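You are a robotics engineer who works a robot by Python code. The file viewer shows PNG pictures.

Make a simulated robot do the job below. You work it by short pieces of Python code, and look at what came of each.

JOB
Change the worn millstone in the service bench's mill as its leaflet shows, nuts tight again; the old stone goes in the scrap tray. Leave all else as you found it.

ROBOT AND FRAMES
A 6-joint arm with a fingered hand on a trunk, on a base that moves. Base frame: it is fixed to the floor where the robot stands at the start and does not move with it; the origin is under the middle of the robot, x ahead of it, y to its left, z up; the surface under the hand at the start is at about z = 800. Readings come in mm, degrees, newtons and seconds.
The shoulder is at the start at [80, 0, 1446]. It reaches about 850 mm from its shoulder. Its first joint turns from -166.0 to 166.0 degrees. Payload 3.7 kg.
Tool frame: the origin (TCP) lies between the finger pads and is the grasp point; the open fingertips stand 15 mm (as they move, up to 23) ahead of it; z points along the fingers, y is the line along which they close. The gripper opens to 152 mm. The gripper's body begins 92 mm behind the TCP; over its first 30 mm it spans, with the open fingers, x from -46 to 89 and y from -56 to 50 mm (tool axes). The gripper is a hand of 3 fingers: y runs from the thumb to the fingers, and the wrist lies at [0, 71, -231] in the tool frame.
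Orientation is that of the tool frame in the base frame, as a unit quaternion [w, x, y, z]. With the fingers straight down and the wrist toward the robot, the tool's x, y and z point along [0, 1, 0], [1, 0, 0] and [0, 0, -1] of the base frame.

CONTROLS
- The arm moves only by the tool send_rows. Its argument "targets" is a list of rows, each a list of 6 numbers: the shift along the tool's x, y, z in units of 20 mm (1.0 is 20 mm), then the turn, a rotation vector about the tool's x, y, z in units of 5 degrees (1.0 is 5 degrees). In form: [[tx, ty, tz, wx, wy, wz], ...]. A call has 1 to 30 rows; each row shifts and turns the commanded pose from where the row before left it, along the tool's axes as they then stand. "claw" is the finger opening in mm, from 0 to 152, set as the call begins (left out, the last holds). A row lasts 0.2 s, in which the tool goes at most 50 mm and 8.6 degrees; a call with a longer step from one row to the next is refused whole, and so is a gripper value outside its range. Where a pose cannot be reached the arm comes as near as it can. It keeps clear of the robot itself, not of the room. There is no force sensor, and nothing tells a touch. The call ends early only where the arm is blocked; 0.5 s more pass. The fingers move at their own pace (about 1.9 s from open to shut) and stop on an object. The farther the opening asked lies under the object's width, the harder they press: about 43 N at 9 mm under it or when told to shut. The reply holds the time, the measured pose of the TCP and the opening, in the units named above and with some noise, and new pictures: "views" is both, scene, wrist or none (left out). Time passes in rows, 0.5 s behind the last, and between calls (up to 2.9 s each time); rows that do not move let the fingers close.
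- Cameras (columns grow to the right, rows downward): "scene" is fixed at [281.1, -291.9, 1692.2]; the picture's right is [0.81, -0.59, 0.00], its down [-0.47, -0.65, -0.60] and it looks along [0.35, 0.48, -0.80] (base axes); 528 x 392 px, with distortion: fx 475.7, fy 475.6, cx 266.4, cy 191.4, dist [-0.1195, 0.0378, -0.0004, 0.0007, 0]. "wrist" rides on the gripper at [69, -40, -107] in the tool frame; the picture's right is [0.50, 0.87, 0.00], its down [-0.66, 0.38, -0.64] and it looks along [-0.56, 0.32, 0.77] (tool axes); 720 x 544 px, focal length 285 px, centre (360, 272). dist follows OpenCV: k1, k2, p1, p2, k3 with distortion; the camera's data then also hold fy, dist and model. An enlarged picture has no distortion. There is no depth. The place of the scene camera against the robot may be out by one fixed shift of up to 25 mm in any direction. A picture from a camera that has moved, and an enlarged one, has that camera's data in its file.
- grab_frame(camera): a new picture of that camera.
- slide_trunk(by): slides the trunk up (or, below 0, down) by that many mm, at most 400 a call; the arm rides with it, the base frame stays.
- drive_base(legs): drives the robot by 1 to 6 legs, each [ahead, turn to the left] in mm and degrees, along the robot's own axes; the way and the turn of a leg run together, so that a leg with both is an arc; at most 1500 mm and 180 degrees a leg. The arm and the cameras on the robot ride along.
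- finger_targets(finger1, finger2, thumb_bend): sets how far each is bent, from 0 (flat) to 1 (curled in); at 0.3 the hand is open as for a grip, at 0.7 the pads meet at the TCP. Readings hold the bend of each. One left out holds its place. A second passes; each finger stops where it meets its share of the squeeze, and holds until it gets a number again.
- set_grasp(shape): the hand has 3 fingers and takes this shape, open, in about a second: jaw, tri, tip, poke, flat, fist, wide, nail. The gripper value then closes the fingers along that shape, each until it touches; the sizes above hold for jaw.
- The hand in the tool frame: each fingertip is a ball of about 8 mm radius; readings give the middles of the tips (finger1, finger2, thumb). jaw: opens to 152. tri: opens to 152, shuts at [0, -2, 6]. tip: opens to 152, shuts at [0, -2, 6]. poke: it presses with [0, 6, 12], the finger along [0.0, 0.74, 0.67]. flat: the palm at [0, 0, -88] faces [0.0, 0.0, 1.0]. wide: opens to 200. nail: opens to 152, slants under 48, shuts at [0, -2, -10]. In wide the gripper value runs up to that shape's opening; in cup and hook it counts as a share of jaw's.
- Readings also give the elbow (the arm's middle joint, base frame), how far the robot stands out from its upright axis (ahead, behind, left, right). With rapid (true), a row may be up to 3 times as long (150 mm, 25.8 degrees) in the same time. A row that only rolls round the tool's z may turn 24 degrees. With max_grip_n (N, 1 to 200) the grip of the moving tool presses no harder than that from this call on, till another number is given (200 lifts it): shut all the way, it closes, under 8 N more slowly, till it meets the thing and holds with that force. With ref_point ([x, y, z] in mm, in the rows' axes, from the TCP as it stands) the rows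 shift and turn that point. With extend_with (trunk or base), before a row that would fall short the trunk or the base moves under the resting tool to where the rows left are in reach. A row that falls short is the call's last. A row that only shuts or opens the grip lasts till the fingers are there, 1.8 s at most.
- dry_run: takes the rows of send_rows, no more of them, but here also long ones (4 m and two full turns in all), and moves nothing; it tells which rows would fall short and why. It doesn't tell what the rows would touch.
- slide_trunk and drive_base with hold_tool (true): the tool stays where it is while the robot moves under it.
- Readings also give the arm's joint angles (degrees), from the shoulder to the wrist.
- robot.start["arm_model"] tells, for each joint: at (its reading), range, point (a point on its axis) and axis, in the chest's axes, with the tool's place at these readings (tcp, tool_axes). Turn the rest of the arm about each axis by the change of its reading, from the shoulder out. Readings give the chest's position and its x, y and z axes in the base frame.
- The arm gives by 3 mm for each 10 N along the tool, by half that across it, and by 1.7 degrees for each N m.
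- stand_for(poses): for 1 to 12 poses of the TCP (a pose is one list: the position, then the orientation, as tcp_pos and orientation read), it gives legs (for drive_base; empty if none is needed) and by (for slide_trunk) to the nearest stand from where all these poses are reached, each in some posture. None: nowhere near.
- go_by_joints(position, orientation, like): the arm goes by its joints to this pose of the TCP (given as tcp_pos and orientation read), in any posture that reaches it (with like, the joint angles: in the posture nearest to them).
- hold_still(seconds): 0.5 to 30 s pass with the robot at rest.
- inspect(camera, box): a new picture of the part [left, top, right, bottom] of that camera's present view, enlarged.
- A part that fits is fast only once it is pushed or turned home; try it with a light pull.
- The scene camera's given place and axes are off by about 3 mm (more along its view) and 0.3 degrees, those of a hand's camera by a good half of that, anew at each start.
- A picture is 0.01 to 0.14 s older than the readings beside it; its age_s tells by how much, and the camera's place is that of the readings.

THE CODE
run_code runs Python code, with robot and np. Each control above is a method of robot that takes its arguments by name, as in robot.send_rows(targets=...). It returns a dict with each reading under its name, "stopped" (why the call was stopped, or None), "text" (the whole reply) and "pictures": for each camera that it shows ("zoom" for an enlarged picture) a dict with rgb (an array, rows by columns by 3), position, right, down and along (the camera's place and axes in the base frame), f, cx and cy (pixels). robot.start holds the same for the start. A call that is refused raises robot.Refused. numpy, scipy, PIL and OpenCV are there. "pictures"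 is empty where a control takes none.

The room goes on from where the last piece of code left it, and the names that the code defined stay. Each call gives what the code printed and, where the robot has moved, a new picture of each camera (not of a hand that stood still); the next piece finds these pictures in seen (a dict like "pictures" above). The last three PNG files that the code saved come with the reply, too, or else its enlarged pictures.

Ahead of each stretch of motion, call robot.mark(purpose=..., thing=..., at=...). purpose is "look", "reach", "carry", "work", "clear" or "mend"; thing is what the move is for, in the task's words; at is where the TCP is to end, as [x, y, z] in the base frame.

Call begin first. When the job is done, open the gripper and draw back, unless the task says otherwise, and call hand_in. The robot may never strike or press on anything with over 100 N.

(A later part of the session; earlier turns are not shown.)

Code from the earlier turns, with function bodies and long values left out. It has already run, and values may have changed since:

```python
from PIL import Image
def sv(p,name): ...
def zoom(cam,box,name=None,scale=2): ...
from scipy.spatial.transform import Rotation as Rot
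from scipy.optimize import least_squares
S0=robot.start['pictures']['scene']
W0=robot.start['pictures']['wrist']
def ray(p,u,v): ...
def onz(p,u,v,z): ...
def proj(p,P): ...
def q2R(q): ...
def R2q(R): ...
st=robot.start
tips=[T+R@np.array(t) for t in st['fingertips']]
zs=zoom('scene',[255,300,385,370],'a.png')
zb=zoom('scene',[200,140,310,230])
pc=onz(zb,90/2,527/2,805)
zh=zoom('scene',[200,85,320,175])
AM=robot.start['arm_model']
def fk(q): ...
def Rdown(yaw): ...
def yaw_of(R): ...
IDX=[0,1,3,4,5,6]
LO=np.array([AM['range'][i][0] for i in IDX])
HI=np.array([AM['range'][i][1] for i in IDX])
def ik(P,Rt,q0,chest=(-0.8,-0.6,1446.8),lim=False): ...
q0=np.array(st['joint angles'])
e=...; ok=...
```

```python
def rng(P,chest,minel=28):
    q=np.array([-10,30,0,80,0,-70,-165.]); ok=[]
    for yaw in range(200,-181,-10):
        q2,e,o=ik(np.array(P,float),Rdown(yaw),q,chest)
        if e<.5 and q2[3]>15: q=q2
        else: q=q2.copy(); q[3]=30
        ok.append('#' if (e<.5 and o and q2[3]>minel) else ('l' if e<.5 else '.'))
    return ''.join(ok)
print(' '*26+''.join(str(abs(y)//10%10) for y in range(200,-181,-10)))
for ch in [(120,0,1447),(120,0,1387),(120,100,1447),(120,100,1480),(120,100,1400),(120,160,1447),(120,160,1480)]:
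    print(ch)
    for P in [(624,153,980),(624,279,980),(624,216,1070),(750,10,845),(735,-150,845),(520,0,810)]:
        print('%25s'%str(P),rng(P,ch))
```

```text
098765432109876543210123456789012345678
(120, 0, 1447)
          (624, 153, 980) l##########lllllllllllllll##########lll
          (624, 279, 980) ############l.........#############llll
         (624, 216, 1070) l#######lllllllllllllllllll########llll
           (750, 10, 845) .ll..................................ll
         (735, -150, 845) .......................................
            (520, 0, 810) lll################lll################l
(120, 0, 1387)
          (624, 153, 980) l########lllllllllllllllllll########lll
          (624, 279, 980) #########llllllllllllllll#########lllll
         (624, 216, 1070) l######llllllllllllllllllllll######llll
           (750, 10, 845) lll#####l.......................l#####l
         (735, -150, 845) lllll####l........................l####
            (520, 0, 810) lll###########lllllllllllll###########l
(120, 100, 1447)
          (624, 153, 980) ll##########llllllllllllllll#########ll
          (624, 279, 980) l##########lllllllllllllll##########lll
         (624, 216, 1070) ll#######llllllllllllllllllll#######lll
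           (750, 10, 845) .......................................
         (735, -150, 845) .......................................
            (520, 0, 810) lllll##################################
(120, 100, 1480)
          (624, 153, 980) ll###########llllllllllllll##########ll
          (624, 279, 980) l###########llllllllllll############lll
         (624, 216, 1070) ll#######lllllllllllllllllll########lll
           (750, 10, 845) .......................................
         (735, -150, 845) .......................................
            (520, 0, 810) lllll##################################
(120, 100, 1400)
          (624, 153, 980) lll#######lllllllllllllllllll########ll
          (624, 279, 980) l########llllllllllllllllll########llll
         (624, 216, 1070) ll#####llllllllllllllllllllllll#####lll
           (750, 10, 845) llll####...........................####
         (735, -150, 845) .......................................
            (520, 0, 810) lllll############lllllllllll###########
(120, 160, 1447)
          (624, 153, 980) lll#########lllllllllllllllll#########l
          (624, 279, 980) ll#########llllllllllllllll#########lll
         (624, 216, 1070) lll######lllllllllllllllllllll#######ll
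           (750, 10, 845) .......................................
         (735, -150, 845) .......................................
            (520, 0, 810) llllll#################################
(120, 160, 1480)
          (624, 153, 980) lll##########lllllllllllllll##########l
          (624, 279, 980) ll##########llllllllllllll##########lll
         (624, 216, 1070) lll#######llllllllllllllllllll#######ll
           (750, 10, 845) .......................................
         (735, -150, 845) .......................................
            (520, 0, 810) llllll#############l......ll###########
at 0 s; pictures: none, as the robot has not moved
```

```python
print(' '*26+''.join(str(abs(y)//10%10) for y in range(200,-181,-10)))
for ch in [(80,0,1447),(80,0,1480),(100,0,1447),(100,0,1480),(120,0,1480)]:
    print(ch)
    for P in [(626,153,980),(626,281,980),(626,217,1070),(626,217,1150),(626,217,945)]:
        print('%25s'%str(P),rng(P,ch))
for ch in [(100,0,1387),(100,0,1340),(100,0,1300)]:
    print(ch)
    for P in [(750,10,845),(735,-150,845),(520,0,810),(520,-170,920),(626,217,945),(626,217,1020)]:
        print('%25s'%str(P),rng(P,ch))
print(zb['f'])
L=[onz(zb,u/2,v/2,967) for u,v in [(156,118),(575,600),(977,366)]]
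c=(L[0]+L[2])/2; n=onz(zb,739/2,388/2,979); print(c,n,np.linalg.norm((c-n)[:2]))
print(np.linalg.norm(onz(zb,671/2,388/2,979)-onz(zb,806/2,388/2,979)))
print(onz(zb,452/2,240/2,967),onz(zb,663/2,240/2,967),onz(zb,557/2,318/2,967))
for h in (20,25,30): print(h,proj(zb,onz(zb,557/2,318/2,967)+[0,0,h])*2)
```

```text
098765432109876543210123456789012345678
(80, 0, 1447)
          (626, 153, 980) l############lllll..lllll###########lll
          (626, 281, 980) #########................l#########llll
         (626, 217, 1070) l#########llllllllllllllll#########llll
         (626, 217, 1150) l#######llllllllllllllllllll#######llll
          (626, 217, 945) l##########..............##########llll
(80, 0, 1480)
          (626, 153, 980) l#############.........l############lll
          (626, 281, 980) ########...................########llll
         (626, 217, 1070) l##########lllll....lllll##########llll
         (626, 217, 1150) l#######llllllllllllllllllll#######llll
          (626, 217, 945) l########l................l########llll
(100, 0, 1447)
          (626, 153, 980) l###########llllllllllllll##########lll
          (626, 281, 980) ##########l.............###########llll
         (626, 217, 1070) l########llllllllllllllllll########llll
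         (626, 217, 1150) l######llllllllllllllllllllll######llll
          (626, 217, 945) l###########l..........l###########llll
(100, 0, 1480)
          (626, 153, 980) l############lllllllllll############lll
          (626, 281, 980) #########................l#########llll
         (626, 217, 1070) l#########llllllllllllllll#########llll
         (626, 217, 1150) l#######llllllllllllllllllll#######llll
          (626, 217, 945) ##########l..............##########llll
(120, 0, 1480)
          (626, 153, 980) l###########lllllllllllll###########lll
          (626, 281, 980) ##########l.............###########llll
         (626, 217, 1070) l########lllllllllllllllll#########llll
         (626, 217, 1150) l######llllllllllllllllllllll######llll
          (626, 217, 945) ############l..........l###########llll
(100, 0, 1387)
           (750, 10, 845) lll###l...........................l###l
         (735, -150, 845) llll###l............................l##
            (520, 0, 810) lll###########lllllllllllll###########l
         (520, -170, 920) llllll########llllllllllllllllll#######
          (626, 217, 945) l##########llllllllllllll##########llll
         (626, 217, 1020) l########llllllllllllllllll########llll
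(100, 0, 1340)
           (750, 10, 845) lll######.......................######l
         (735, -150, 845) lllll#####........................#####
            (520, 0, 810) lll##########lllllllllllllll##########l
         (520, -170, 920) llllll#######llllllllllllllllllll######
          (626, 217, 945) l########lllllllllllllllll#########llll
         (626, 217, 1020) l######lllllllllllllllllllll#######llll
(100, 0, 1300)
           (750, 10, 845) lll#######l...................l#######l
         (735, -150, 845) lllll######l....................l######
            (520, 0, 810) lll#########lllllllllllllllll#########l
         (520, -170, 920) llllll######lllllllllllllllllllllll####
          (626, 217, 945) l#######lllllllllllllllllll########llll
         (626, 217, 1020) l#####lllllllllllllllllllllll######llll
2068.4
[624.213 203.796 967.   ] [625.995 137.94  979.   ] 65.88038251732647
29.399688989338408
[604.791 217.692 967.   ] [643.538 189.318 967.   ] [610.838 185.106 967.   ]
20 [[556.003 261.428]]
25 [[555.687 246.946]]
30 [[555.369 232.336]]
at 0 s; pictures: none, as the robot has not moved
```

```python
robot.mark(purpose='reach',thing='mill (stand closer to the bench)',at=[647,-78,923])
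r=robot.drive_base(legs=[[115,0]])
print(r['text'])
S1=r['pictures']['scene']; print({k:v for k,v in S1.items() if k!='rgb'})
for i in range(3):
    g=robot.grab_frame(camera='wrist'); print(g.keys(), {k:v for k,v in g['pictures']['wrist'].items() if k!='rgb'})
```

```text
time: 1.4
tcp_pos: [644.5, -77.8, 925.5]
orientation: [0.001, 0.707, 0.707, 0.002]
width: 152.0
shape: jaw
bend: [0.3, 0.3, 0.3]
fingertips: [[73.3, 42.0, 5.9], [-72.8, 41.7, 6.2], [0.2, -84.5, 6.7]]
joint angles: [8.5, 49.8, 0.0, 25.8, -6.0, -115.2, -9.1]
elbow: [476.0, -40.5, 1250.1]
trunk travel left (down, up): [-807.0, 33.0]
robot x, y, heading: [114.2, -0.3, 0.1]
stands out: [653.0, 268.0, 304.0, 304.0]
chest position: [110.4, 0.0, 1446.1]
chest axes: [[1.0, 0.0, 0.004], [0.0, 1.0, 0.0], [-0.004, 0.0, 1.0]]
{'position': array([ 281.1, -291.9, 1692.2]), 'right': array([ 0.807, -0.591,  0.   ]), 'down': array([-0.473, -0.646, -0.6  ]), 'along': array([ 0.354,  0.484, -0.8  ]), 'f': 475.7, 'cx': 266.4, 'cy': 191.4, 'fy': 475.6, 'dist': array([-0.119,  0.038, -0.   ,  0.001,  0.   ]), 'model': 'radial', 'age_s': 0.086}
dict_keys(['stopped', 'text', 'taken', 'pictures']) {'position': array([ 602.1,   -8.6, 1029.2]), 'right': array([0.866, 0.5  , 0.003]), 'down': array([ 0.38 , -0.663,  0.645]), 'along': array([ 0.325, -0.557, -0.764]), 'f': 284.9, 'cx': 360.0, 'cy': 272.0, 'age_s': 0.092}
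dict_keys(['stopped', 'text', 'taken', 'pictures']) {'position': array([ 602.1,   -8.6, 1029.2]), 'right': array([0.866, 0.5  , 0.003]), 'down': array([ 0.38 , -0.663,  0.645]), 'along': array([ 0.325, -0.557, -0.764]), 'f': 284.9, 'cx': 360.0, 'cy': 272.0, 'age_s': 0.092}
dict_keys(['stopped', 'text', 'taken', 'pictures']) {'position': array([ 602.1,   -8.6, 1029.2]), 'right': array([0.866, 0.5  , 0.003]), 'down': array([ 0.38 , -0.663,  0.645]), 'along': array([ 0.325, -0.557, -0.764]), 'f': 284.9, 'cx': 360.0, 'cy': 272.0, 'age_s': 0.092}
at 1 s; pictures: scene, wrist
```

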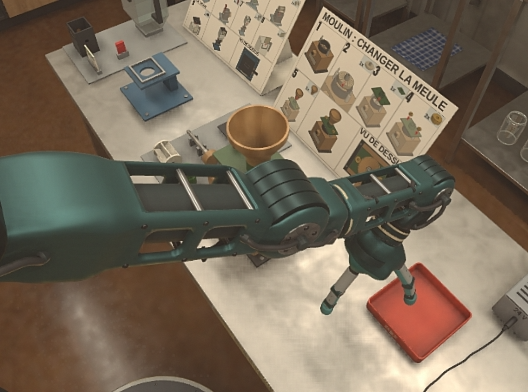

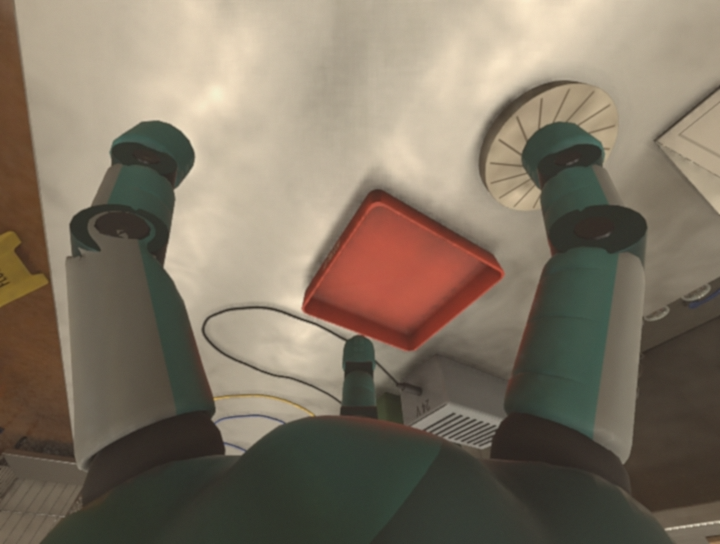

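```python
from scipy.interpolate import PchipInterpolator
from scipy.spatial.transform import Slerp
W1=g['pictures']['wrist']
class C: pass
cmd=C(); cmd.p=np.array([644.0,-78.0,924.5]); cmd.R=q2R(r['orientation'])
chest=np.array([111.,-0.3,1446.4]); last=r; LOG=[]
def mkrows(poses,p=None,R=None):
    p=cmd.p.copy() if p is None else p; R=cmd.R.copy() if R is None else R; rows=[]
    for P,Q in poses:
        rows.append([float(x) for x in np.r_[R.T@(P-p)/20, np.degrees(Rot.from_matrix(R.T@Q).as_rotvec())/5]]); p,R=P,Q
    return rows
def path(wps,v=35,w=8,ease=True,nmin=1):
    """wps: list of (x,y,z,yaw); smooth curve from the commanded pose through them"""
    y0=yaw_of(cmd.R); y0+=360*round((wps[0][3]-y0)/360) if abs(wps[0][3]-y0)>200 else 0
    A=np.array([list(cmd.p)+[y0]]+[list(x) for x in wps],float)
    d=np.maximum(np.linalg.norm(np.diff(A[:,:3],axis=0),axis=1)/v,np.abs(np.diff(A[:,3]))/w)+1e-6
    s=np.r_[0,np.cumsum(d)]; f=PchipInterpolator(s,A) if len(A)>2 else (lambda t: A[0]+np.outer(t/s[-1],A[1]-A[0]))
    t=np.linspace(0,s[-1],2000); B=f(t)
    c=np.r_[0,np.cumsum(np.maximum(np.linalg.norm(np.diff(B[:,:3],axis=0),axis=1)/v,np.abs(np.diff(B[:,3]))/w)+1e-9)]
    n=max(nmin,int(np.ceil(c[-1]+(1.0 if ease and c[-1]>1.5 else 0)-1e-3)))
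    wt=np.ones(n)
    if ease and n>=3: wt[0]=.6; wt[-1]=.4
    u=np.cumsum(wt)/wt.sum()*c[-1]
    Bq=np.stack([np.interp(u,c,B[:,k]) for k in range(4)],1); Bq[-1]=A[-1]
    return [(b[:3],Rdown(b[3])) for b in Bq]
def check(poses,ch=None):
    q=np.array(last['joint angles'],float); out=[]
    for P,Q in poses:
        q,e,ok=ik(P,Q,q,chest if ch is None else ch); out.append((P.round(),round(yaw_of(Q)),q[IDX].round(),round(e,1),ok))
    return out
def send(poses,claw=None,views='none',quiet=False,**kw):
    global last,chest
    for i in range(0,len(poses),30):
        ps=poses[i:i+30]; a=dict(targets=mkrows(ps),**kw)
        if claw is not None: a['claw']=claw
        if views!='none' and i+30>=len(poses): a['views']=views
        r=robot.send_rows(**a); last=r; chest=np.array(r['chest position'])
        cmd.p,cmd.R=np.array(ps[-1][0],float),ps[-1][1]
        Rm=q2R(r['orientation']); e=np.array(r['tcp_pos'])-cmd.p; er=np.degrees(Rot.from_matrix(Rm@cmd.R.T).as_rotvec())
        LOG.append((r['time'],cmd.p.copy(),yaw_of(cmd.R),e,er,r['width']))
        if not quiet or r['stopped']: print('t',r['time'],'tcp',r['tcp_pos'],'yaw %.1f'%yaw_of(Rm),'err',e.round(1),er.round(1),'w',r['width'],'q',r['joint angles'],'chest z',chest[2],'stopped',r['stopped'])
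        if r['stopped']: print(r['text']); raise RuntimeError('stopped')
    return r
def stay(n): return [(cmd.p.copy(),cmd.R.copy())]*n
ps=path([(632,-62,950,55),(625,-20,1040,115),(626,70,1150,150)])
for o in check(ps): print(o)
print(robot.dry_run(targets=mkrows(ps))['text'])
```

```text
(array([643., -77., 925.]), 5, array([   8.,   49.,   28.,   -9., -116.,  -14.]), np.float64(0.0), False)
(array([641., -76., 926.]), 13, array([   7.,   46.,   35.,  -14., -118.,  -22.]), np.float64(0.0), False)
(array([639., -74., 929.]), 21, array([   5.,   43.,   41.,  -19., -120.,  -30.]), np.float64(0.0), False)
(array([637., -72., 933.]), 29, array([   4.,   41.,   46.,  -24., -120.,  -39.]), np.float64(0.0), False)
(array([635., -69., 938.]), 37, array([   3.,   38.,   52.,  -28., -120.,  -48.]), np.float64(0.0), False)
(array([634., -66., 943.]), 45, array([   2.,   36.,   57.,  -32., -119.,  -56.]), np.float64(0.0), False)
(array([632., -63., 948.]), 53, array([   1.,   34.,   63.,  -36., -118.,  -65.]), np.float64(0.0), False)
(array([631., -60., 954.]), 61, array([  -0.,   32.,   67.,  -38., -116.,  -73.]), np.float64(0.0), False)
(array([630., -56., 962.]), 69, array([  -1.,   30.,   73.,  -41., -114.,  -81.]), np.float64(0.0), True)
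(array([629., -52., 972.]), 76, array([  -2.,   28.,   78.,  -42., -112.,  -89.]), np.float64(0.0), True)
(array([627., -47., 984.]), 84, array([  -3.,   27.,   83.,  -43., -111.,  -97.]), np.float64(0.0), True)
(array([626., -41., 997.]), 92, array([  -4.,   26.,   88.,  -43., -109., -105.]), np.float64(0.0), True)
(array([ 626.,  -35., 1011.]), 100, array([  -5.,   25.,   93.,  -42., -107., -112.]), np.float64(0.0), True)
(array([ 625.,  -27., 1026.]), 108, array([  -6.,   24.,   97.,  -41., -106., -120.]), np.float64(0.0), True)
(array([ 625.,  -18., 1043.]), 116, array([  -6.,   24.,  101.,  -39., -106., -127.]), np.float64(0.0), True)
(array([ 625.,   -4., 1063.]), 124, array([  -8.,   25.,  105.,  -37., -106., -135.]), np.float64(0.0), True)
(array([ 625.,   15., 1087.]), 132, array([ -10.,   26.,  109.,  -35., -108., -141.]), np.float64(0.0), True)
(array([ 625.,   38., 1113.]), 140, array([ -12.,   29.,  112.,  -33., -110., -148.]), np.float64(0.0), True)
(array([ 626.,   61., 1139.]), 147, array([ -15.,   32.,  113.,  -31., -112., -153.]), np.float64(0.0), True)
(array([ 626.,   70., 1150.]), 150, array([ -16.,   33.,  114.,  -30., -113., -155.]), np.float64(0.0), True)
would fall short: row 2, 3, 4, 5, 6, 7, 9, 11 (row 2: joint 5 at its end (1 is at the shoulder); short by 3.0 mm and 4.0 degrees; another posture of the arm reaches the last pose; with extend_with the robot looks for a place from which the rows are in reach)
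fingertips at the last pose, as now bent (base frame): [[557.0, 28.0, 1143.0], [630.0, 155.0, 1142.0], [702.0, 29.0, 1142.0]]
at 1 s; pictures: scene, wrist
```

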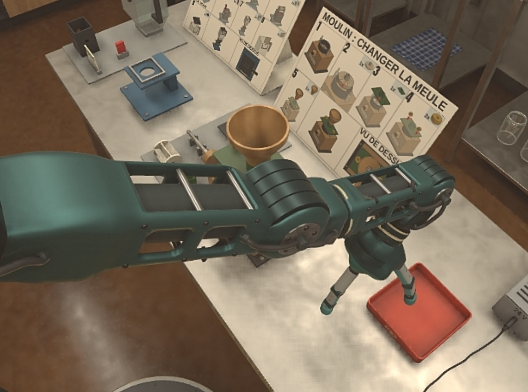

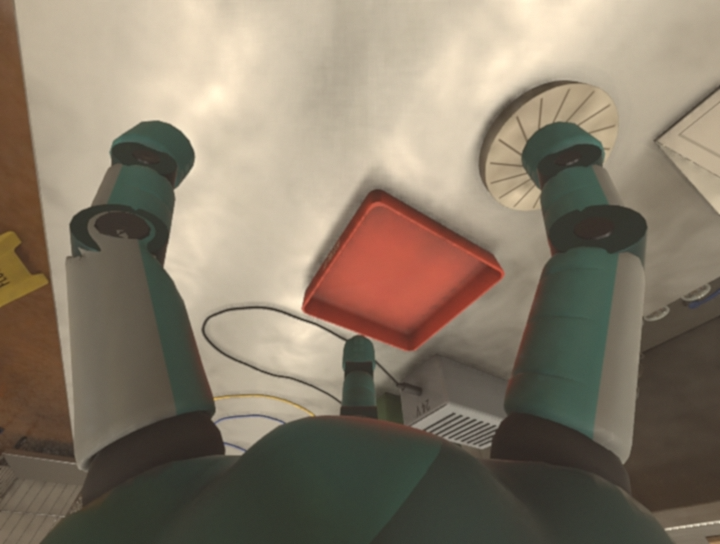

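```python
ps=path([(672,-72,925,35),(682,-55,955,75),(665,-10,1040,118),(632,130,1128,160)])
ck=check(ps); print([o[2][4] for o in ck],all(o[4] for o in ck))
d=robot.dry_run(targets=mkrows(ps)); print(d['text'])
if all(o[4] for o in ck):
    robot.mark(purpose='reach',thing='hopper',at=[632,130,1128])
    r=send(ps,views='both'); S2=r['pictures']['scene']; W2=r['pictures']['wrist']; print(r['text'])
```

```text
[np.float64(-108.0), np.float64(-107.0), np.float64(-105.0), np.float64(-103.0), np.float64(-101.0), np.float64(-98.0), np.float64(-102.0), np.float64(-104.0), np.float64(-104.0), np.float64(-103.0), np.float64(-102.0), np.float64(-101.0), np.float64(-101.0), np.float64(-101.0), np.float64(-101.0), np.float64(-101.0), np.float64(-101.0), np.float64(-102.0), np.float64(-104.0), np.float64(-105.0), np.float64(-107.0), np.float64(-107.0)] True
would fall short: row 2, 4 (row 2: the arm is stretched; short by 8.0 mm and 7.0 degrees; another posture of the arm reaches the last pose; with extend_with the robot looks for a place from which the rows are in reach)
fingertips at the last pose, as now bent (base frame): [[571.0, 76.0, 1121.0], [621.0, 214.0, 1120.0], [715.0, 102.0, 1120.0]]
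t 2.2 tcp [651.4, -77.4, 922.8] yaw 6.2 err [  19.4 -207.4 -205.2] [  -0.1    0.1 -153.8] w 152.0 q [7.5, 54.2, 0.0, 15.7, -9.2, -108.9, -13.5] chest z 1446.9 stopped None
time: 2.2
tcp_pos: [651.4, -77.4, 922.8]
orientation: [-0.001, 0.668, 0.744, 0.0]
width: 152.0
shape: jaw
bend: [0.3, 0.3, 0.3]
fingertips: [[73.3, 42.0, 5.9], [-72.8, 41.7, 6.2], [0.2, -84.5, 6.7]]
joint angles: [7.5, 54.2, 0.0, 15.7, -9.2, -108.9, -13.5]
elbow: [491.8, -39.7, 1274.9]
out of reach, approached as far as the arm can: row 2 (row 2: the arm is stretched; short by 7.0 mm and 6.0 degrees)
joints allow a turn about the tool's z of: [0.0, -150.0]
trunk travel left (down, up): [-807.0, 33.0]
robot x, y, heading: [114.4, -0.3, 0.1]
stands out: [660.0, 268.0, 304.0, 304.0]
chest position: [117.2, -0.1, 1446.9]
chest axes: [[1.0, 0.0, -0.0003], [0.0, 1.0, 0.0], [0.0003, 0.0, 1.0]]
at 2 s; pictures: scene, wrist
```

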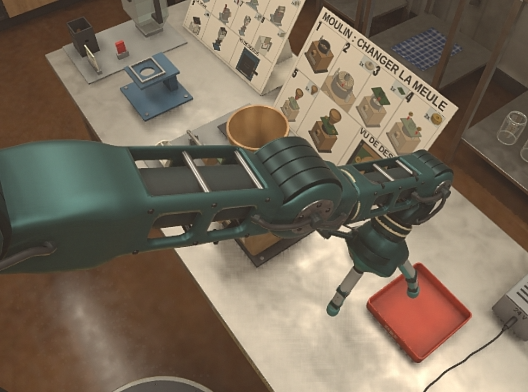

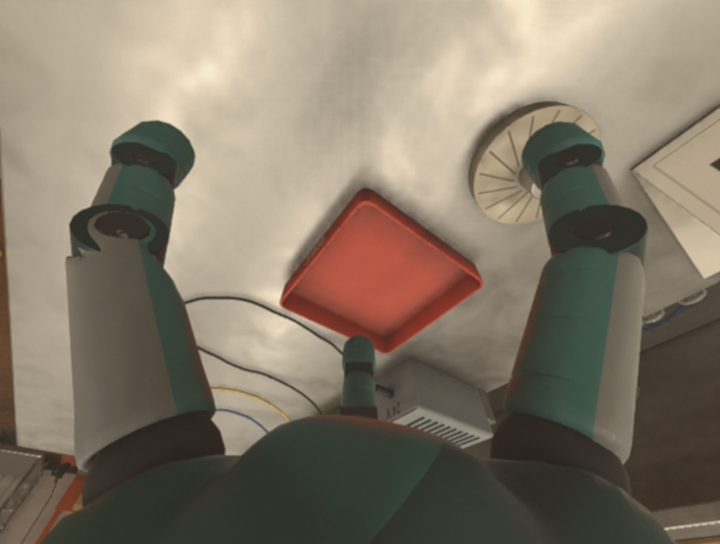

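```python
CH=np.array([114.,0,1446.6]); chest=CH.copy()
cmd.p=np.array(r['tcp_pos'],float); cmd.R=q2R(r['orientation'])
def dry(poses):
    t=robot.dry_run(targets=mkrows(poses[:30]))['text']
    return ('fall short' not in t),t
def send(poses,claw=None,views='none',quiet=False,test=True,**kw):
    global last,chest
    for i in range(0,len(poses),30):
        ps=poses[i:i+30]; a=dict(targets=mkrows(ps),**kw)
        if test:
            ok,t=dry(ps)
            if not ok: print(t); raise RuntimeError('dry run')
        if claw is not None: a['claw']=claw
        if views!='none' and i+30>=len(poses): a['views']=views
        r=robot.send_rows(**a); last=r; chest=np.array([CH[0],CH[1],r['chest position'][2]])
        cmd.p,cmd.R=np.array(ps[-1][0],float),ps[-1][1]
        Rm=q2R(r['orientation']); e=np.array(r['tcp_pos'])-cmd.p; er=np.degrees(Rot.from_matrix(Rm@cmd.R.T).as_rotvec())
        LOG.append((r['time'],cmd.p.copy(),yaw_of(cmd.R),e,er,r['width']))
        bad=r['stopped'] or 'out of reach' in r['text']
        if not quiet or bad: print('t',r['time'],'tcp',r['tcp_pos'],'yaw %.1f'%yaw_of(Rm),'err',e.round(1),er.round(1),'w',r['width'],'q',r['joint angles'],'chest z',chest[2],'stopped',r['stopped'])
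        if bad:
            print(r['text']); cmd.p=np.array(r['tcp_pos'],float); cmd.R=Rm; raise RuntimeError('stopped')
    return r
ps=path([(648,-72,925,25),(655,-62,940,55),(660,-45,975,85),(655,0,1055,122),(632,130,1128,160)])
for o in check(ps): print(o)
print(dry(ps))
```

```text
(array([650., -76., 923.]), 11, array([   7.,   51.,   23.,  -12., -112.,  -18.]), np.float64(0.0), True)
(array([648., -74., 924.]), 19, array([   6.,   47.,   31.,  -17., -115.,  -26.]), np.float64(0.0), True)
(array([648., -72., 925.]), 26, array([   4.,   45.,   37.,  -21., -116.,  -34.]), np.float64(0.0), False)
(array([649., -69., 928.]), 34, array([   3.,   43.,   41.,  -26., -115.,  -42.]), np.float64(0.0), False)
(array([651., -67., 932.]), 42, array([   2.,   41.,   45.,  -29., -114.,  -50.]), np.float64(0.0), True)
(array([654., -64., 936.]), 50, array([   1.,   40.,   49.,  -33., -113.,  -57.]), np.float64(0.0), True)
(array([655., -61., 942.]), 57, array([   0.,   38.,   54.,  -36., -112.,  -65.]), np.float64(0.0), True)
(array([657., -57., 949.]), 65, array([  -1.,   36.,   59.,  -38., -110.,  -73.]), np.float64(0.0), True)
(array([659., -53., 958.]), 73, array([  -2.,   34.,   64.,  -40., -109.,  -81.]), np.float64(0.0), True)
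(array([660., -48., 968.]), 81, array([  -3.,   33.,   69.,  -41., -107.,  -89.]), np.float64(0.0), True)
(array([660., -42., 980.]), 88, array([  -3.,   31.,   74.,  -42., -105.,  -96.]), np.float64(0.0), True)
(array([659., -35., 995.]), 96, array([  -4.,   30.,   80.,  -42., -104., -104.]), np.float64(0.0), True)
(array([ 658.,  -27., 1013.]), 104, array([  -5.,   29.,   85.,  -41., -104., -112.]), np.float64(0.0), True)
(array([ 657.,  -17., 1032.]), 111, array([  -6.,   29.,   91.,  -40., -103., -120.]), np.float64(0.0), True)
(array([ 656.,   -5., 1049.]), 119, array([  -8.,   29.,   95.,  -38., -103., -127.]), np.float64(0.0), True)
(array([ 654.,   10., 1065.]), 127, array([  -9.,   29.,   99.,  -36., -103., -134.]), np.float64(0.0), True)
(array([ 650.,   31., 1080.]), 135, array([ -11.,   29.,  103.,  -34., -104., -140.]), np.float64(0.0), True)
(array([ 646.,   57., 1095.]), 142, array([ -14.,   29.,  106.,  -32., -105., -145.]), np.float64(0.0), True)
(array([ 640.,   87., 1110.]), 150, array([ -18.,   30.,  108.,  -30., -106., -149.]), np.float64(0.0), True)
(array([ 634.,  118., 1123.]), 157, array([ -21.,   32.,  109.,  -28., -107., -152.]), np.float64(0.0), True)
(array([ 632.,  130., 1128.]), 160, array([ -23.,   32.,  109.,  -27., -108., -154.]), np.float64(0.0), True)
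(True, 'every row is in reach\nfingertips at the last pose, as now bent (base frame): [[569.0, 77.0, 1122.0], [619.0, 214.0, 1122.0], [712.0, 102.0, 1122.0]]')
at 2 s; pictures: scene, wrist
```

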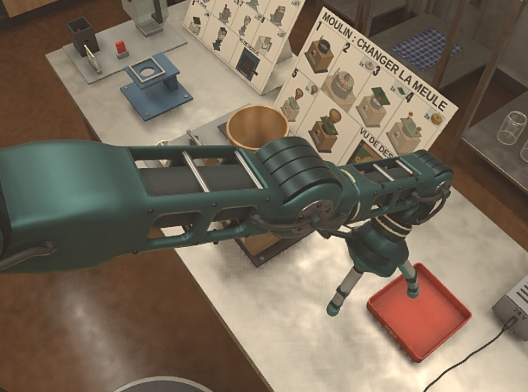

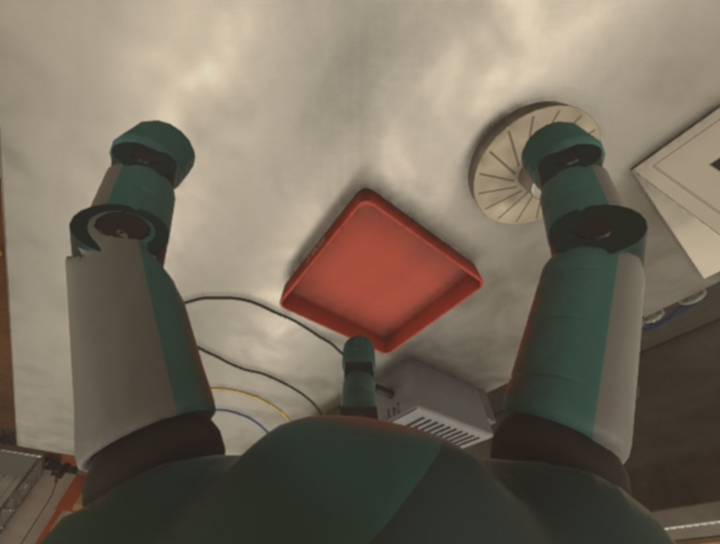

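```python
ps=path([(650,-72,925,25),(657,-62,940,55),(662,-45,978,85),(657,-5,1065,120),(644,55,1122,144),(634,125,1138,160)])
robot.mark(purpose='reach',thing='hopper',at=[634,125,1138])
r=send(ps,views='both'); S2=r['pictures']['scene']; W2=r['pictures']['wrist']; print(r['text'])
```

```text
t 6.8 tcp [632.7, 126.7, 1138.4] yaw 160.0 err [-1.3  1.7  0.4] [-0.2  0.1 -0. ] w 152.0 q [-22.2, 33.2, 0.0, 109.9, -27.4, -109.2, -154.9] chest z 1446.7 stopped None
time: 6.8
tcp_pos: [632.7, 126.7, 1138.4]
orientation: [-0.002, -0.573, 0.819, -0.001]
width: 152.0
shape: jaw
bend: [0.3, 0.3, 0.3]
fingertips: [[73.3, 42.0, 5.9], [-72.8, 41.7, 6.2], [0.2, -84.5, 6.7]]
joint angles: [-22.2, 33.2, 0.0, 109.9, -27.4, -109.2, -154.9]
elbow: [394.0, 81.3, 1183.1]
joints allow a turn about the tool's z of: [20.0, -20.0]
trunk travel left (down, up): [-807.0, 33.0]
robot x, y, heading: [114.4, -0.3, 0.1]
stands out: [609.0, 268.0, 304.0, 304.0]
chest position: [114.7, -0.9, 1446.7]
chest axes: [[1.0, 0.0, -0.0002], [0.0, 1.0, 0.0001], [0.0002, -0.0001, 1.0]]
at 7 s; pictures: scene, wrist
```

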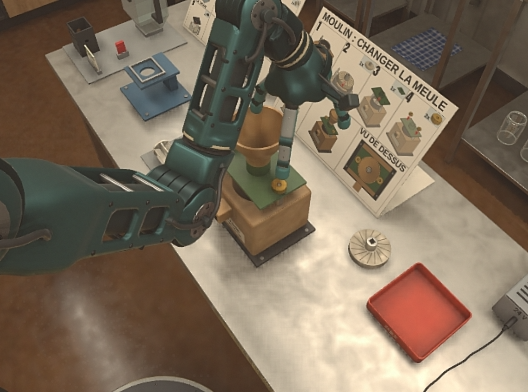

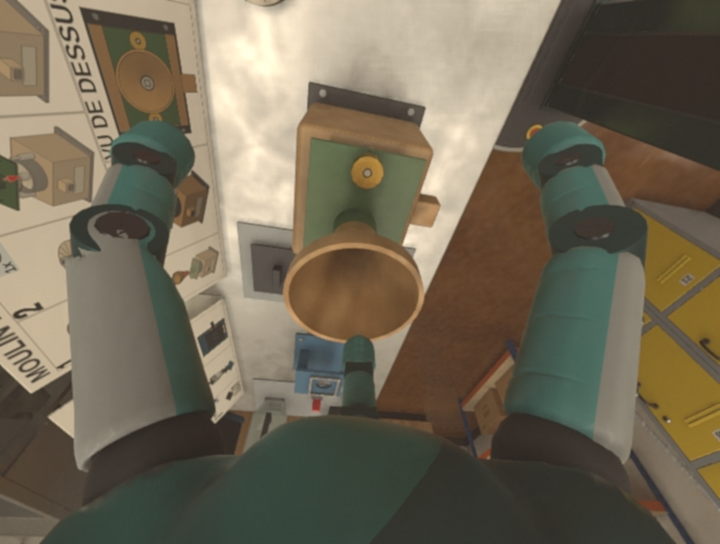

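```python
w2a=zoom('wrist',[275,70,455,206],'a.png',1.5)
w2b=zoom('wrist',[265,200,455,345],'b.png',1.5)
s2a=zoom('scene',[215,165,335,270],'c.png')
for p in (w2a,w2b,s2a): print(p['rgb'].shape,{k:v for k,v in p.items() if k!='rgb'})
```

```text
(544, 720, 3) {'position': array([ 646.4,   48.4, 1245.4]), 'right': array([-0.985, -0.173,  0.001]), 'down': array([-0.132,  0.756,  0.64 ]), 'along': array([-0.112,  0.631, -0.768]), 'f': 1139.7, 'cx': 340.0, 'cy': 808.0, 'age_s': 0.104}
(544, 720, 3) {'position': array([ 646.4,   48.4, 1245.4]), 'right': array([-0.985, -0.173,  0.001]), 'down': array([-0.132,  0.756,  0.64 ]), 'along': array([-0.112,  0.631, -0.768]), 'f': 1069.0, 'cx': 360.0, 'cy': 270.1, 'age_s': 0.104}
(393, 528, 3) {'position': array([ 281.1, -291.9, 1692.2]), 'right': array([ 0.807, -0.591,  0.   ]), 'down': array([-0.473, -0.646, -0.6  ]), 'along': array([ 0.354,  0.484, -0.8  ]), 'f': 1770.7, 'cx': 231.7, 'cy': 98.3, 'age_s': 0.098}
at 7 s; pictures: a.png, b.png, c.png
```

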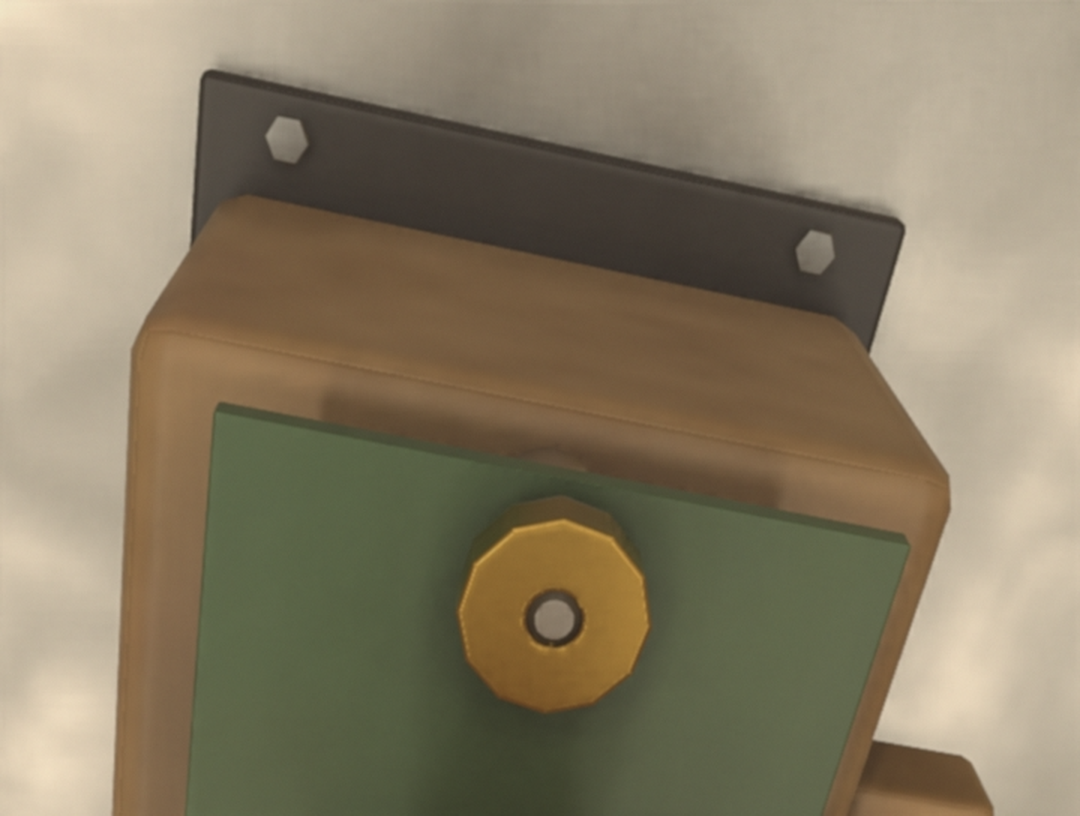

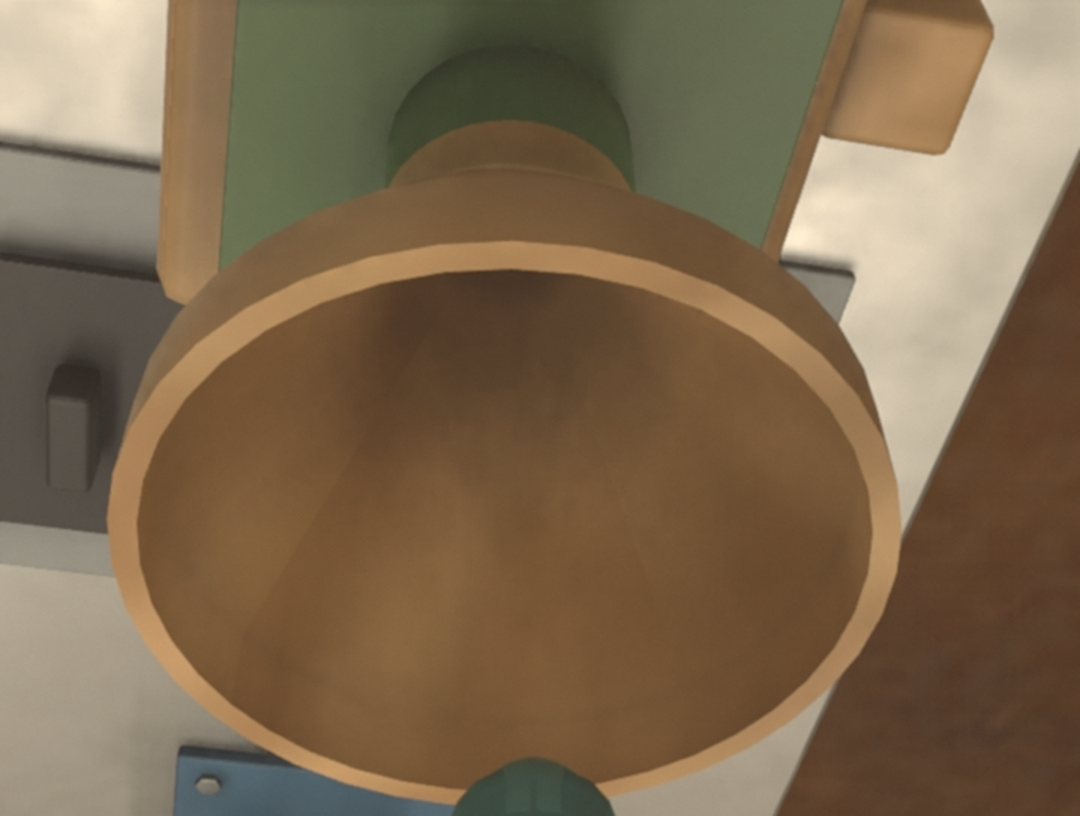

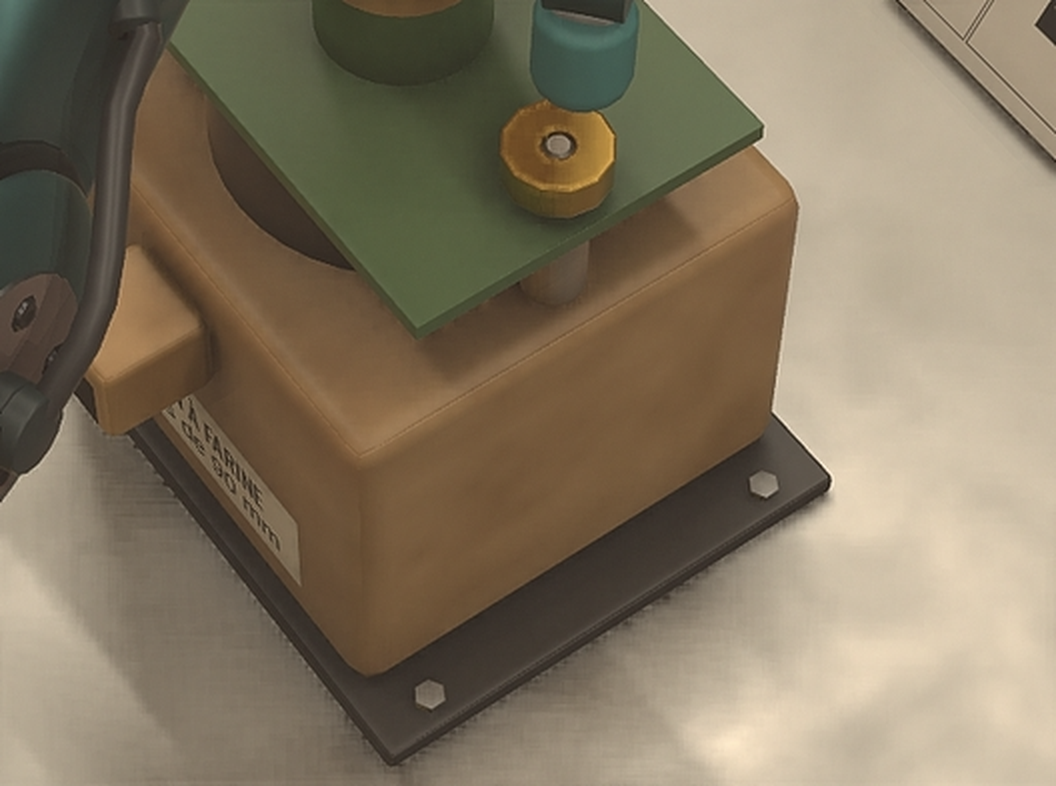

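```python
s2s=zoom('scene',[330,218,410,278],'a.png')
zoom('wrist',[60,0,220,140],'b.png',1.5)
zoom('scene',[235,70,375,200],'c.png')
```

```text
at 7 s; pictures: a.png, b.png, c.png
```

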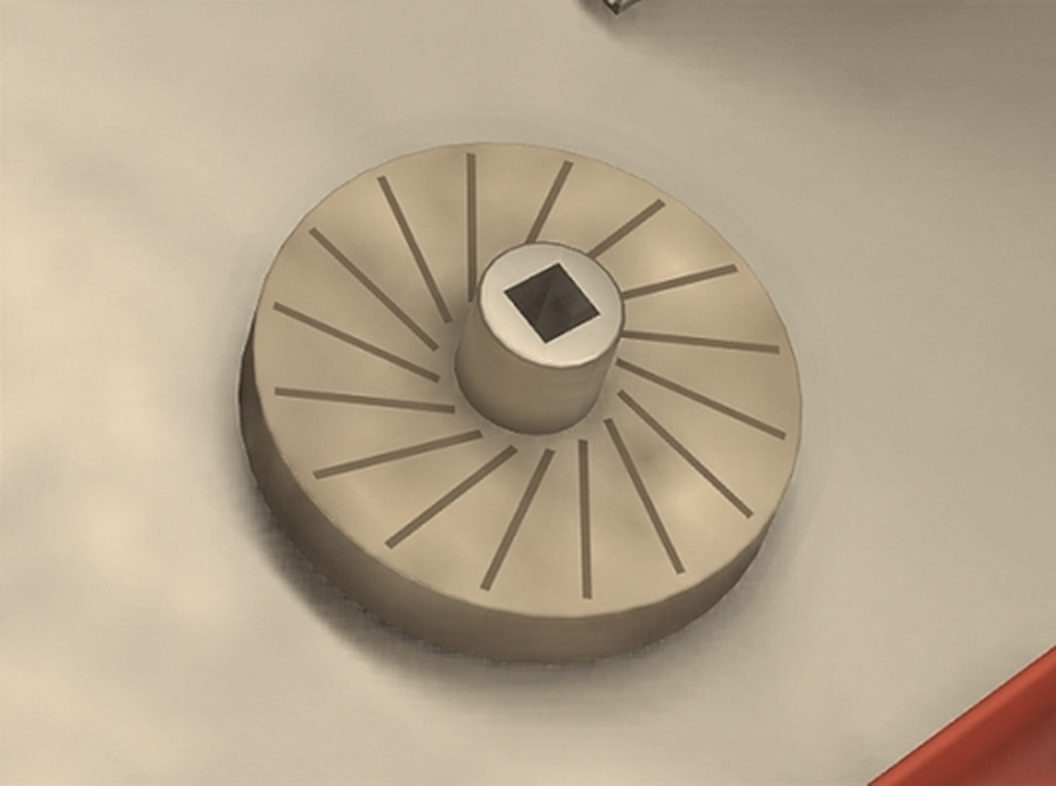

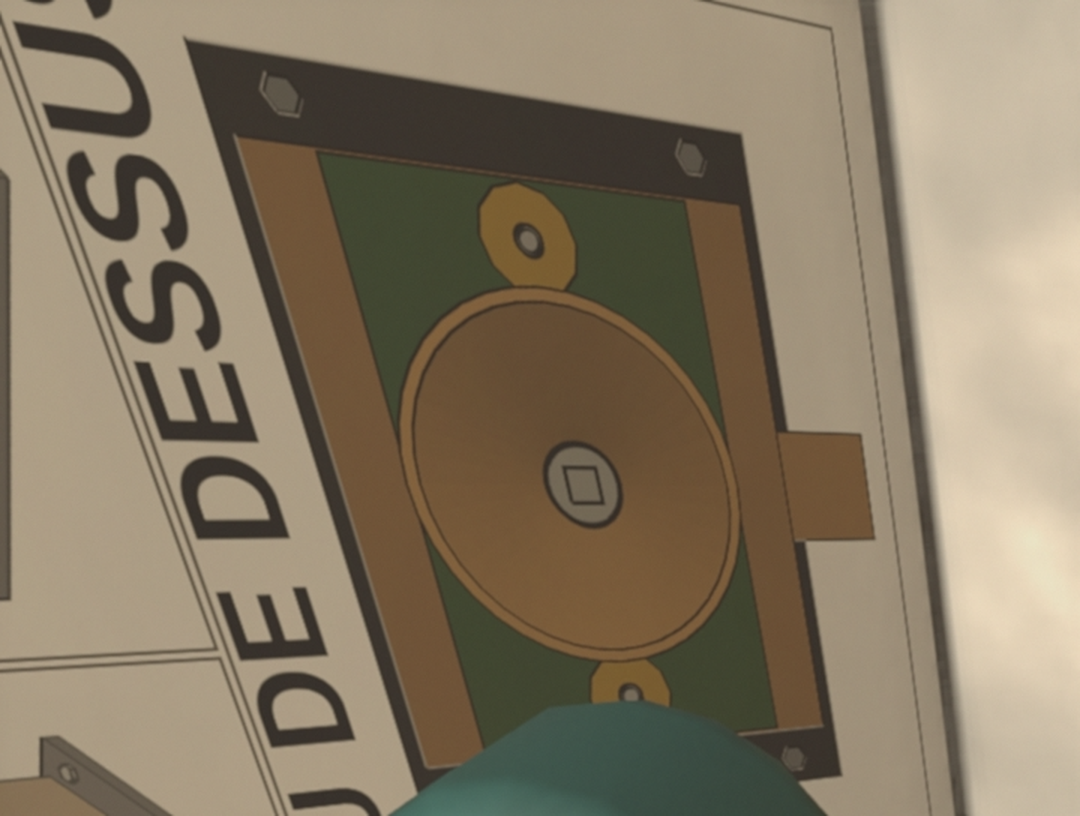

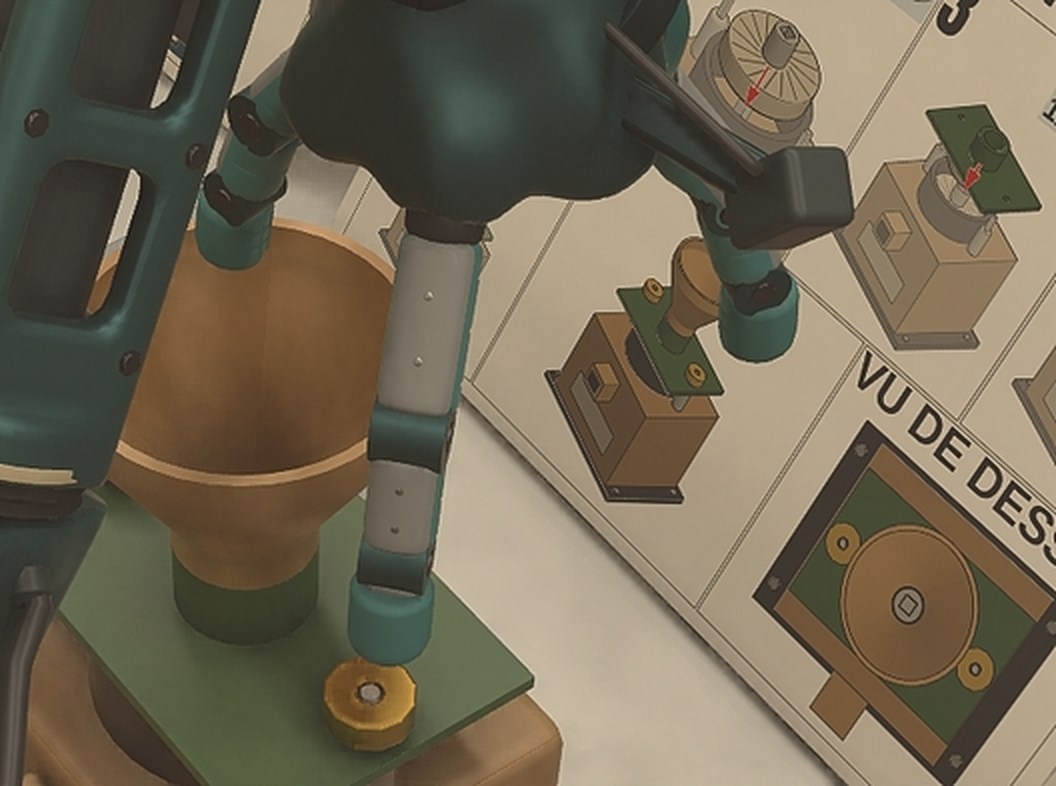

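```python
OBS=[]  # (name, pic, u, v, sigma_px, viewid)
def add(view,p,sc,sig=0.7,**pts):
    for n,(u,v) in pts.items(): OBS.append((n,{k:x for k,x in p.items() if k!='rgb'},(u+.5)/sc-.5,(v+.5)/sc-.5,sig,view))
add('w2',w2a,1.5,1.0,boltA=(287,140),boltB=(815,252),lidA=(216,412),lidB=(908,545),stud1=(554,619))
add('S',s2a,2,0.6,boltA=(763,484),boltB=(429,694),lidA=(763,126),lidB=(418,328),stud1=(559,145))
add('S',zb,2,0.7,lidA=(977,366),lidB=(575,600),stud1=(739,388))
add('S',s2s,2,0.8,sq1=(559,263),sq2=(600,314),sq3=(547,343))
add('w0',W0,1,0.7,sq1=(661.0,230.5),sq2=(666.3,237.5),sq3=(650.8,246.5))
KNOWN=[('S',zs,155/2,485/2,tips[2]),('S',zs,870/2,408/2,tips[1])]
def adj(p,dt,dr):
    Q=Rot.from_rotvec(np.radians(dr)).as_matrix(); o=dict(p)
    o['position']=np.array(p['position'])+dt
    for k in ('right','down','along'): o[k]=Q@np.array(p[k])
    return o
def camM(p): return np.stack([p['right'],p['down'],p['along']],1)
BA={}
def fix(p,view=None,X=None):
    X=X or BA
    if p['position'][2]>1650: return adj(p,X['S'][:3],X['S'][3:])
    M=camM(p); e=X.get(view,np.zeros(6))
    return adj(p,M@X['M'][:3]+e[:3],M@X['M'][3:]+e[3:])
def tri(obs):
    A=np.zeros((3,3)); b=np.zeros(3)
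    for o,d in obs: Pm=np.eye(3)-np.outer(d,d); A+=Pm; b+=Pm@o
    return np.linalg.solve(A+1e-9*np.eye(3),b)
def bundle(extra=None,show=True):
    names=sorted({o[0] for o in OBS}); views=sorted({o[5] for o in OBS}-{'S'}); keys=['S','M']+views
    P0=[tri([ray(o[1],o[2],o[3]) for o in OBS if o[0]==n]) for n in names]
    def un(x): return {k:x[6*i:6*i+6] for i,k in enumerate(keys)},{n:x[6*len(keys)+3*i:6*len(keys)+3*i+3] for i,n in enumerate(names)}
    def f(x):
        X,P=un(x); res=[X['S']/[15,15,15,.3,.3,.3],X['M']/[1.7,1.7,2.5,.2,.2,.2]]+[X[v]/[.9,.9,.9,.15,.15,.15] for v in views]
        for n,p,u,v,s,vw in OBS: res.append((proj(fix(p,vw,X),P[n])[0]-[u,v])/s)
        for vw,p,u,v,Pk in KNOWN: res.append((proj(fix(p,vw,X),Pk)[0]-[u,v])/5)
        if extra: res.append(np.array(extra(P)))
        return np.concatenate(res)
    s=least_squares(f,np.r_[np.zeros(6*len(keys)),np.ravel(P0)]); X,P=un(s.x); BA.clear(); BA.update(X)
    sd=np.sqrt(np.diag(np.linalg.inv(s.jac.T@s.jac))); _,SD=un(sd)
    if show:
        print('cost',round(s.cost,1),'S',X['S'],'M',X['M'])
        for n in names: print(n,P[n].round(1),SD[n].round(1))
    return P
PT=bundle(lambda P:[(P['boltA'][2]-P['boltB'][2])/.3,(P['lidA'][2]-P['lidB'][2])/.3,(P['sq1'][2]-P['sq2'][2])/.2,(P['sq1'][2]-P['sq3'][2])/.2])
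def circfit(views,x0):
    # views: list of (pic,[(u,v)...]) on one horizontal circle; x0=(x,y,z,r)
    def f(x): return np.concatenate([[np.linalg.norm(onz(p,u,v,x[2])[:2]-x[:2])-x[3] for u,v in pts] for p,pts in views])
    s=least_squares(f,x0); return s.x,np.abs(s.fun).max()
h=circfit([(fix(w2b,'w2'),np.array([(108,510),(510,241),(900,530),(200,343),(800,340),(200,707),(800,715)])/1.5),(fix(zh),np.array([(237,372),(782,372),(510,175),(510,567)])/2)],[626,217,1075,56]); print('hopper rim',h)
```

```text
cost 283.8 S [ 3.304 17.182 -6.547 -0.196 -0.21   0.04 ] M [-1.061 -0.699  0.712 -0.019 -0.002  0.151]
boltA [683.1 115.6 810.9] [2.1 2.  4.2]
boltB [564.1 116.8 810.9] [1.6 1.9 4.1]
lidA [677.  126.9 973.1] [1.8 1.7 2.8]
lidB [569.4 128.  973.1] [1.4 1.7 2.8]
sq1 [773.9   7.6 828.3] [3.5 1.4 4.5]
sq2 [774.9  -0.1 828.2] [3.5 1.4 4.5]
sq3 [763.7  -2.  828.8] [3.4 1.3 4.5]
stud1 [623.2 142.8 989.5] [1.5 1.8 2.8]
hopper rim (array([ 623.669,  209.66 , 1086.155,   55.227]), np.float64(0.32690472890858757))
at 7 s; pictures: none, as the robot has not moved
```

```python
for z in (830,845):
    print(z,[(onz(fix(s2s),u/2,v/2,z).round(1),proj(W0,onz(fix(s2s),u/2,v/2,z)).round(1)) for u,v in [(559,263),(600,314),(547,343),(505,292)]])
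im=Image.fromarray(W0['rgb'][200:270,620:700]).resize((960,840),Image.BICUBIC); im.save('a.png')
```

```text
830 [(array([774.4,   8. , 830. ]), array([[668.1, 235.3]])), (array([773. ,  -2.9, 830. ]), array([[653. , 244.2]])), (array([762.3,  -1.8, 830. ]), array([[647.5, 237.8]])), (array([763.4,   9.2, 830. ]), array([[662.7, 228.5]]))]
845 [(array([765.8,   3.1, 845. ]), array([[671.3, 245.8]])), (array([764.5,  -7.6, 845. ]), array([[655.6, 254.7]])), (array([753.9,  -6.5, 845. ]), array([[650. , 248.3]])), (array([755. ,   4.2, 845. ]), array([[665.8, 238.9]]))]
at 7 s; pictures: a.png
```

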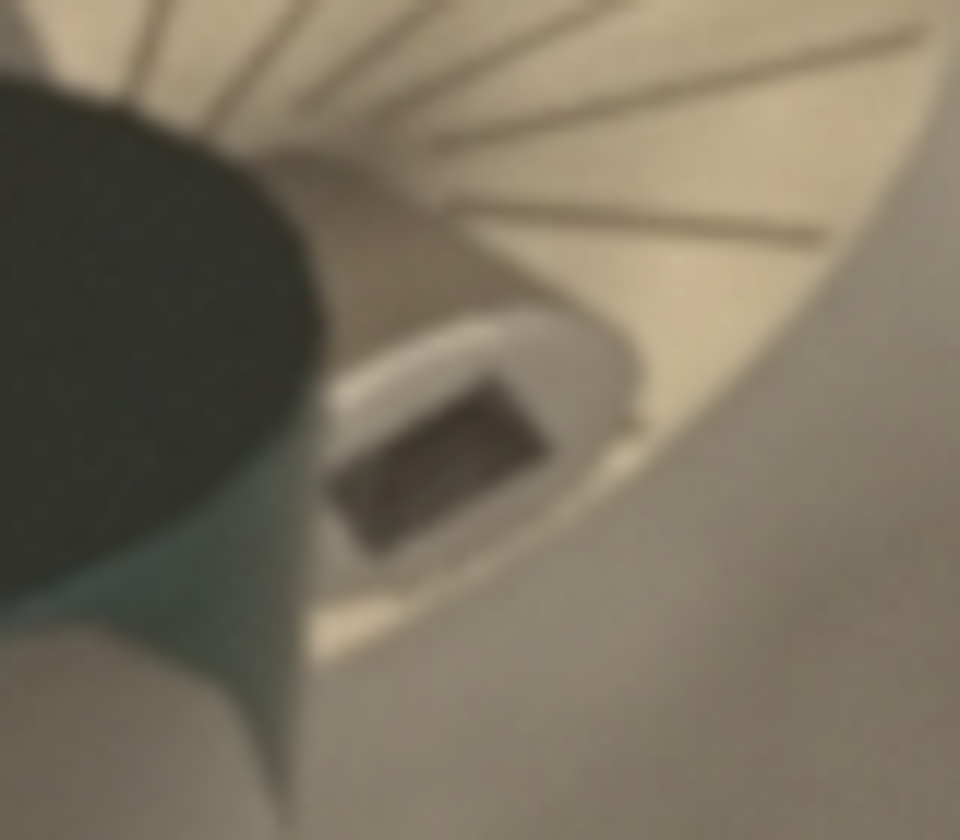

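```python
OBS[:]=[o for o in OBS if o[5]!='w0']
c=lambda u,v:(620+(u+.5)/12-.5,200+(v+.5)/12-.5)
add('w0',W0,1,0.6,sq4=c(495,370),sq1=c(555,452),sq2=c(378,558),sq3=c(322,488))
add('S',s2s,2,0.8,sq4=(505,292))
def ex1(P): return [(P['boltA'][2]-P['boltB'][2])/.3,(P['lidA'][2]-P['lidB'][2])/.3]+[(P['sq1'][2]-P[k][2])/.2 for k in ('sq2','sq3','sq4')]
PT=bundle(ex1)
h=circfit([(fix(w2b,'w2'),np.array([(108,510),(510,241),(900,530),(200,343),(800,340),(200,707),(800,715)])/1.5),(fix(zh),np.array([(237,372),(782,372),(510,175),(510,567)])/2)],[626,217,1075,56]); print('hopper rim',h)
print('lid far corner',onz(fix(zb),156/2,118/2,PT['lidA'][2]))
print('plate bottom',onz(fix(s2a),393/2,767/2,800), onz(fix(w2a,'w2'),903/1.5,220/1.5,800))
```

```text
cost 4.1 S [ 1.966 16.542 -5.64  -0.139 -0.154 -0.012] M [ 0.553 -0.22  -0.039 -0.105  0.081  0.088]
boltA [681.2 115.5 811.9] [2.1 1.9 4.2]
boltB [562.2 116.7 811.9] [1.6 1.9 4.1]
lidA [675.2 126.6 974.2] [1.8 1.7 2.8]
lidB [567.7 127.7 974.2] [1.4 1.7 2.8]
sq1 [769.9   6.5 835. ] [3.3 1.3 4.3]
sq2 [768.6  -4.3 835. ] [3.3 1.3 4.3]
sq3 [758.1  -3.1 835.1] [3.2 1.3 4.3]
sq4 [759.1   7.7 835. ] [3.3 1.3 4.3]
stud1 [621.5 142.5 990.7] [1.5 1.8 2.8]
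hopper rim (array([ 622.002,  209.066, 1087.462,   55.183]), np.float64(0.37180198757929617))
lid far corner [568.832 292.726 974.225]
plate bottom [544.419 109.132 800.   ] [541.893 108.822 800.   ]
at 7 s; pictures: none, as the robot has not moved
```

```python
o,d=ray(fix(w2b,'w2'),510/1.5,170/1.5)
for z in (1075,1070,1065): print(z,np.linalg.norm((o+d*(z-o[2])/d[2])[:2]-h[0][:2]))
MC=np.array([622.0,209.5])
robot.mark(purpose='reach',thing='hopper',at=[622,209.5,1083])
ps=path([(625,192,1130,160),(622,209.5,1112,160),(622,209.5,1083,160)],v=25)
r=send(ps,claw=142,views='both'); W3=r['pictures']['wrist']; print(r['fingertips'])
zoom('scene',[200,70,330,180],'a.png')
```

```text
1075 57.62711026230215
1070 54.54307752908775
1065 51.459049673286565
t 8.4 tcp [623.1, 209.5, 1082.1] yaw 159.8 err [ 1.1  0.  -0.9] [-0.2  0.  -0.2] w 140.5 q [-33.0, 31.3, 0.0, 98.3, -31.7, -101.1, -141.1] chest z 1446.7 stopped None
[[67.7, 39.7, 5.8], [-68.1, 39.3, 7.0], [-0.4, -79.2, 5.5]]
at 8 s; pictures: scene, wrist, a.png
```

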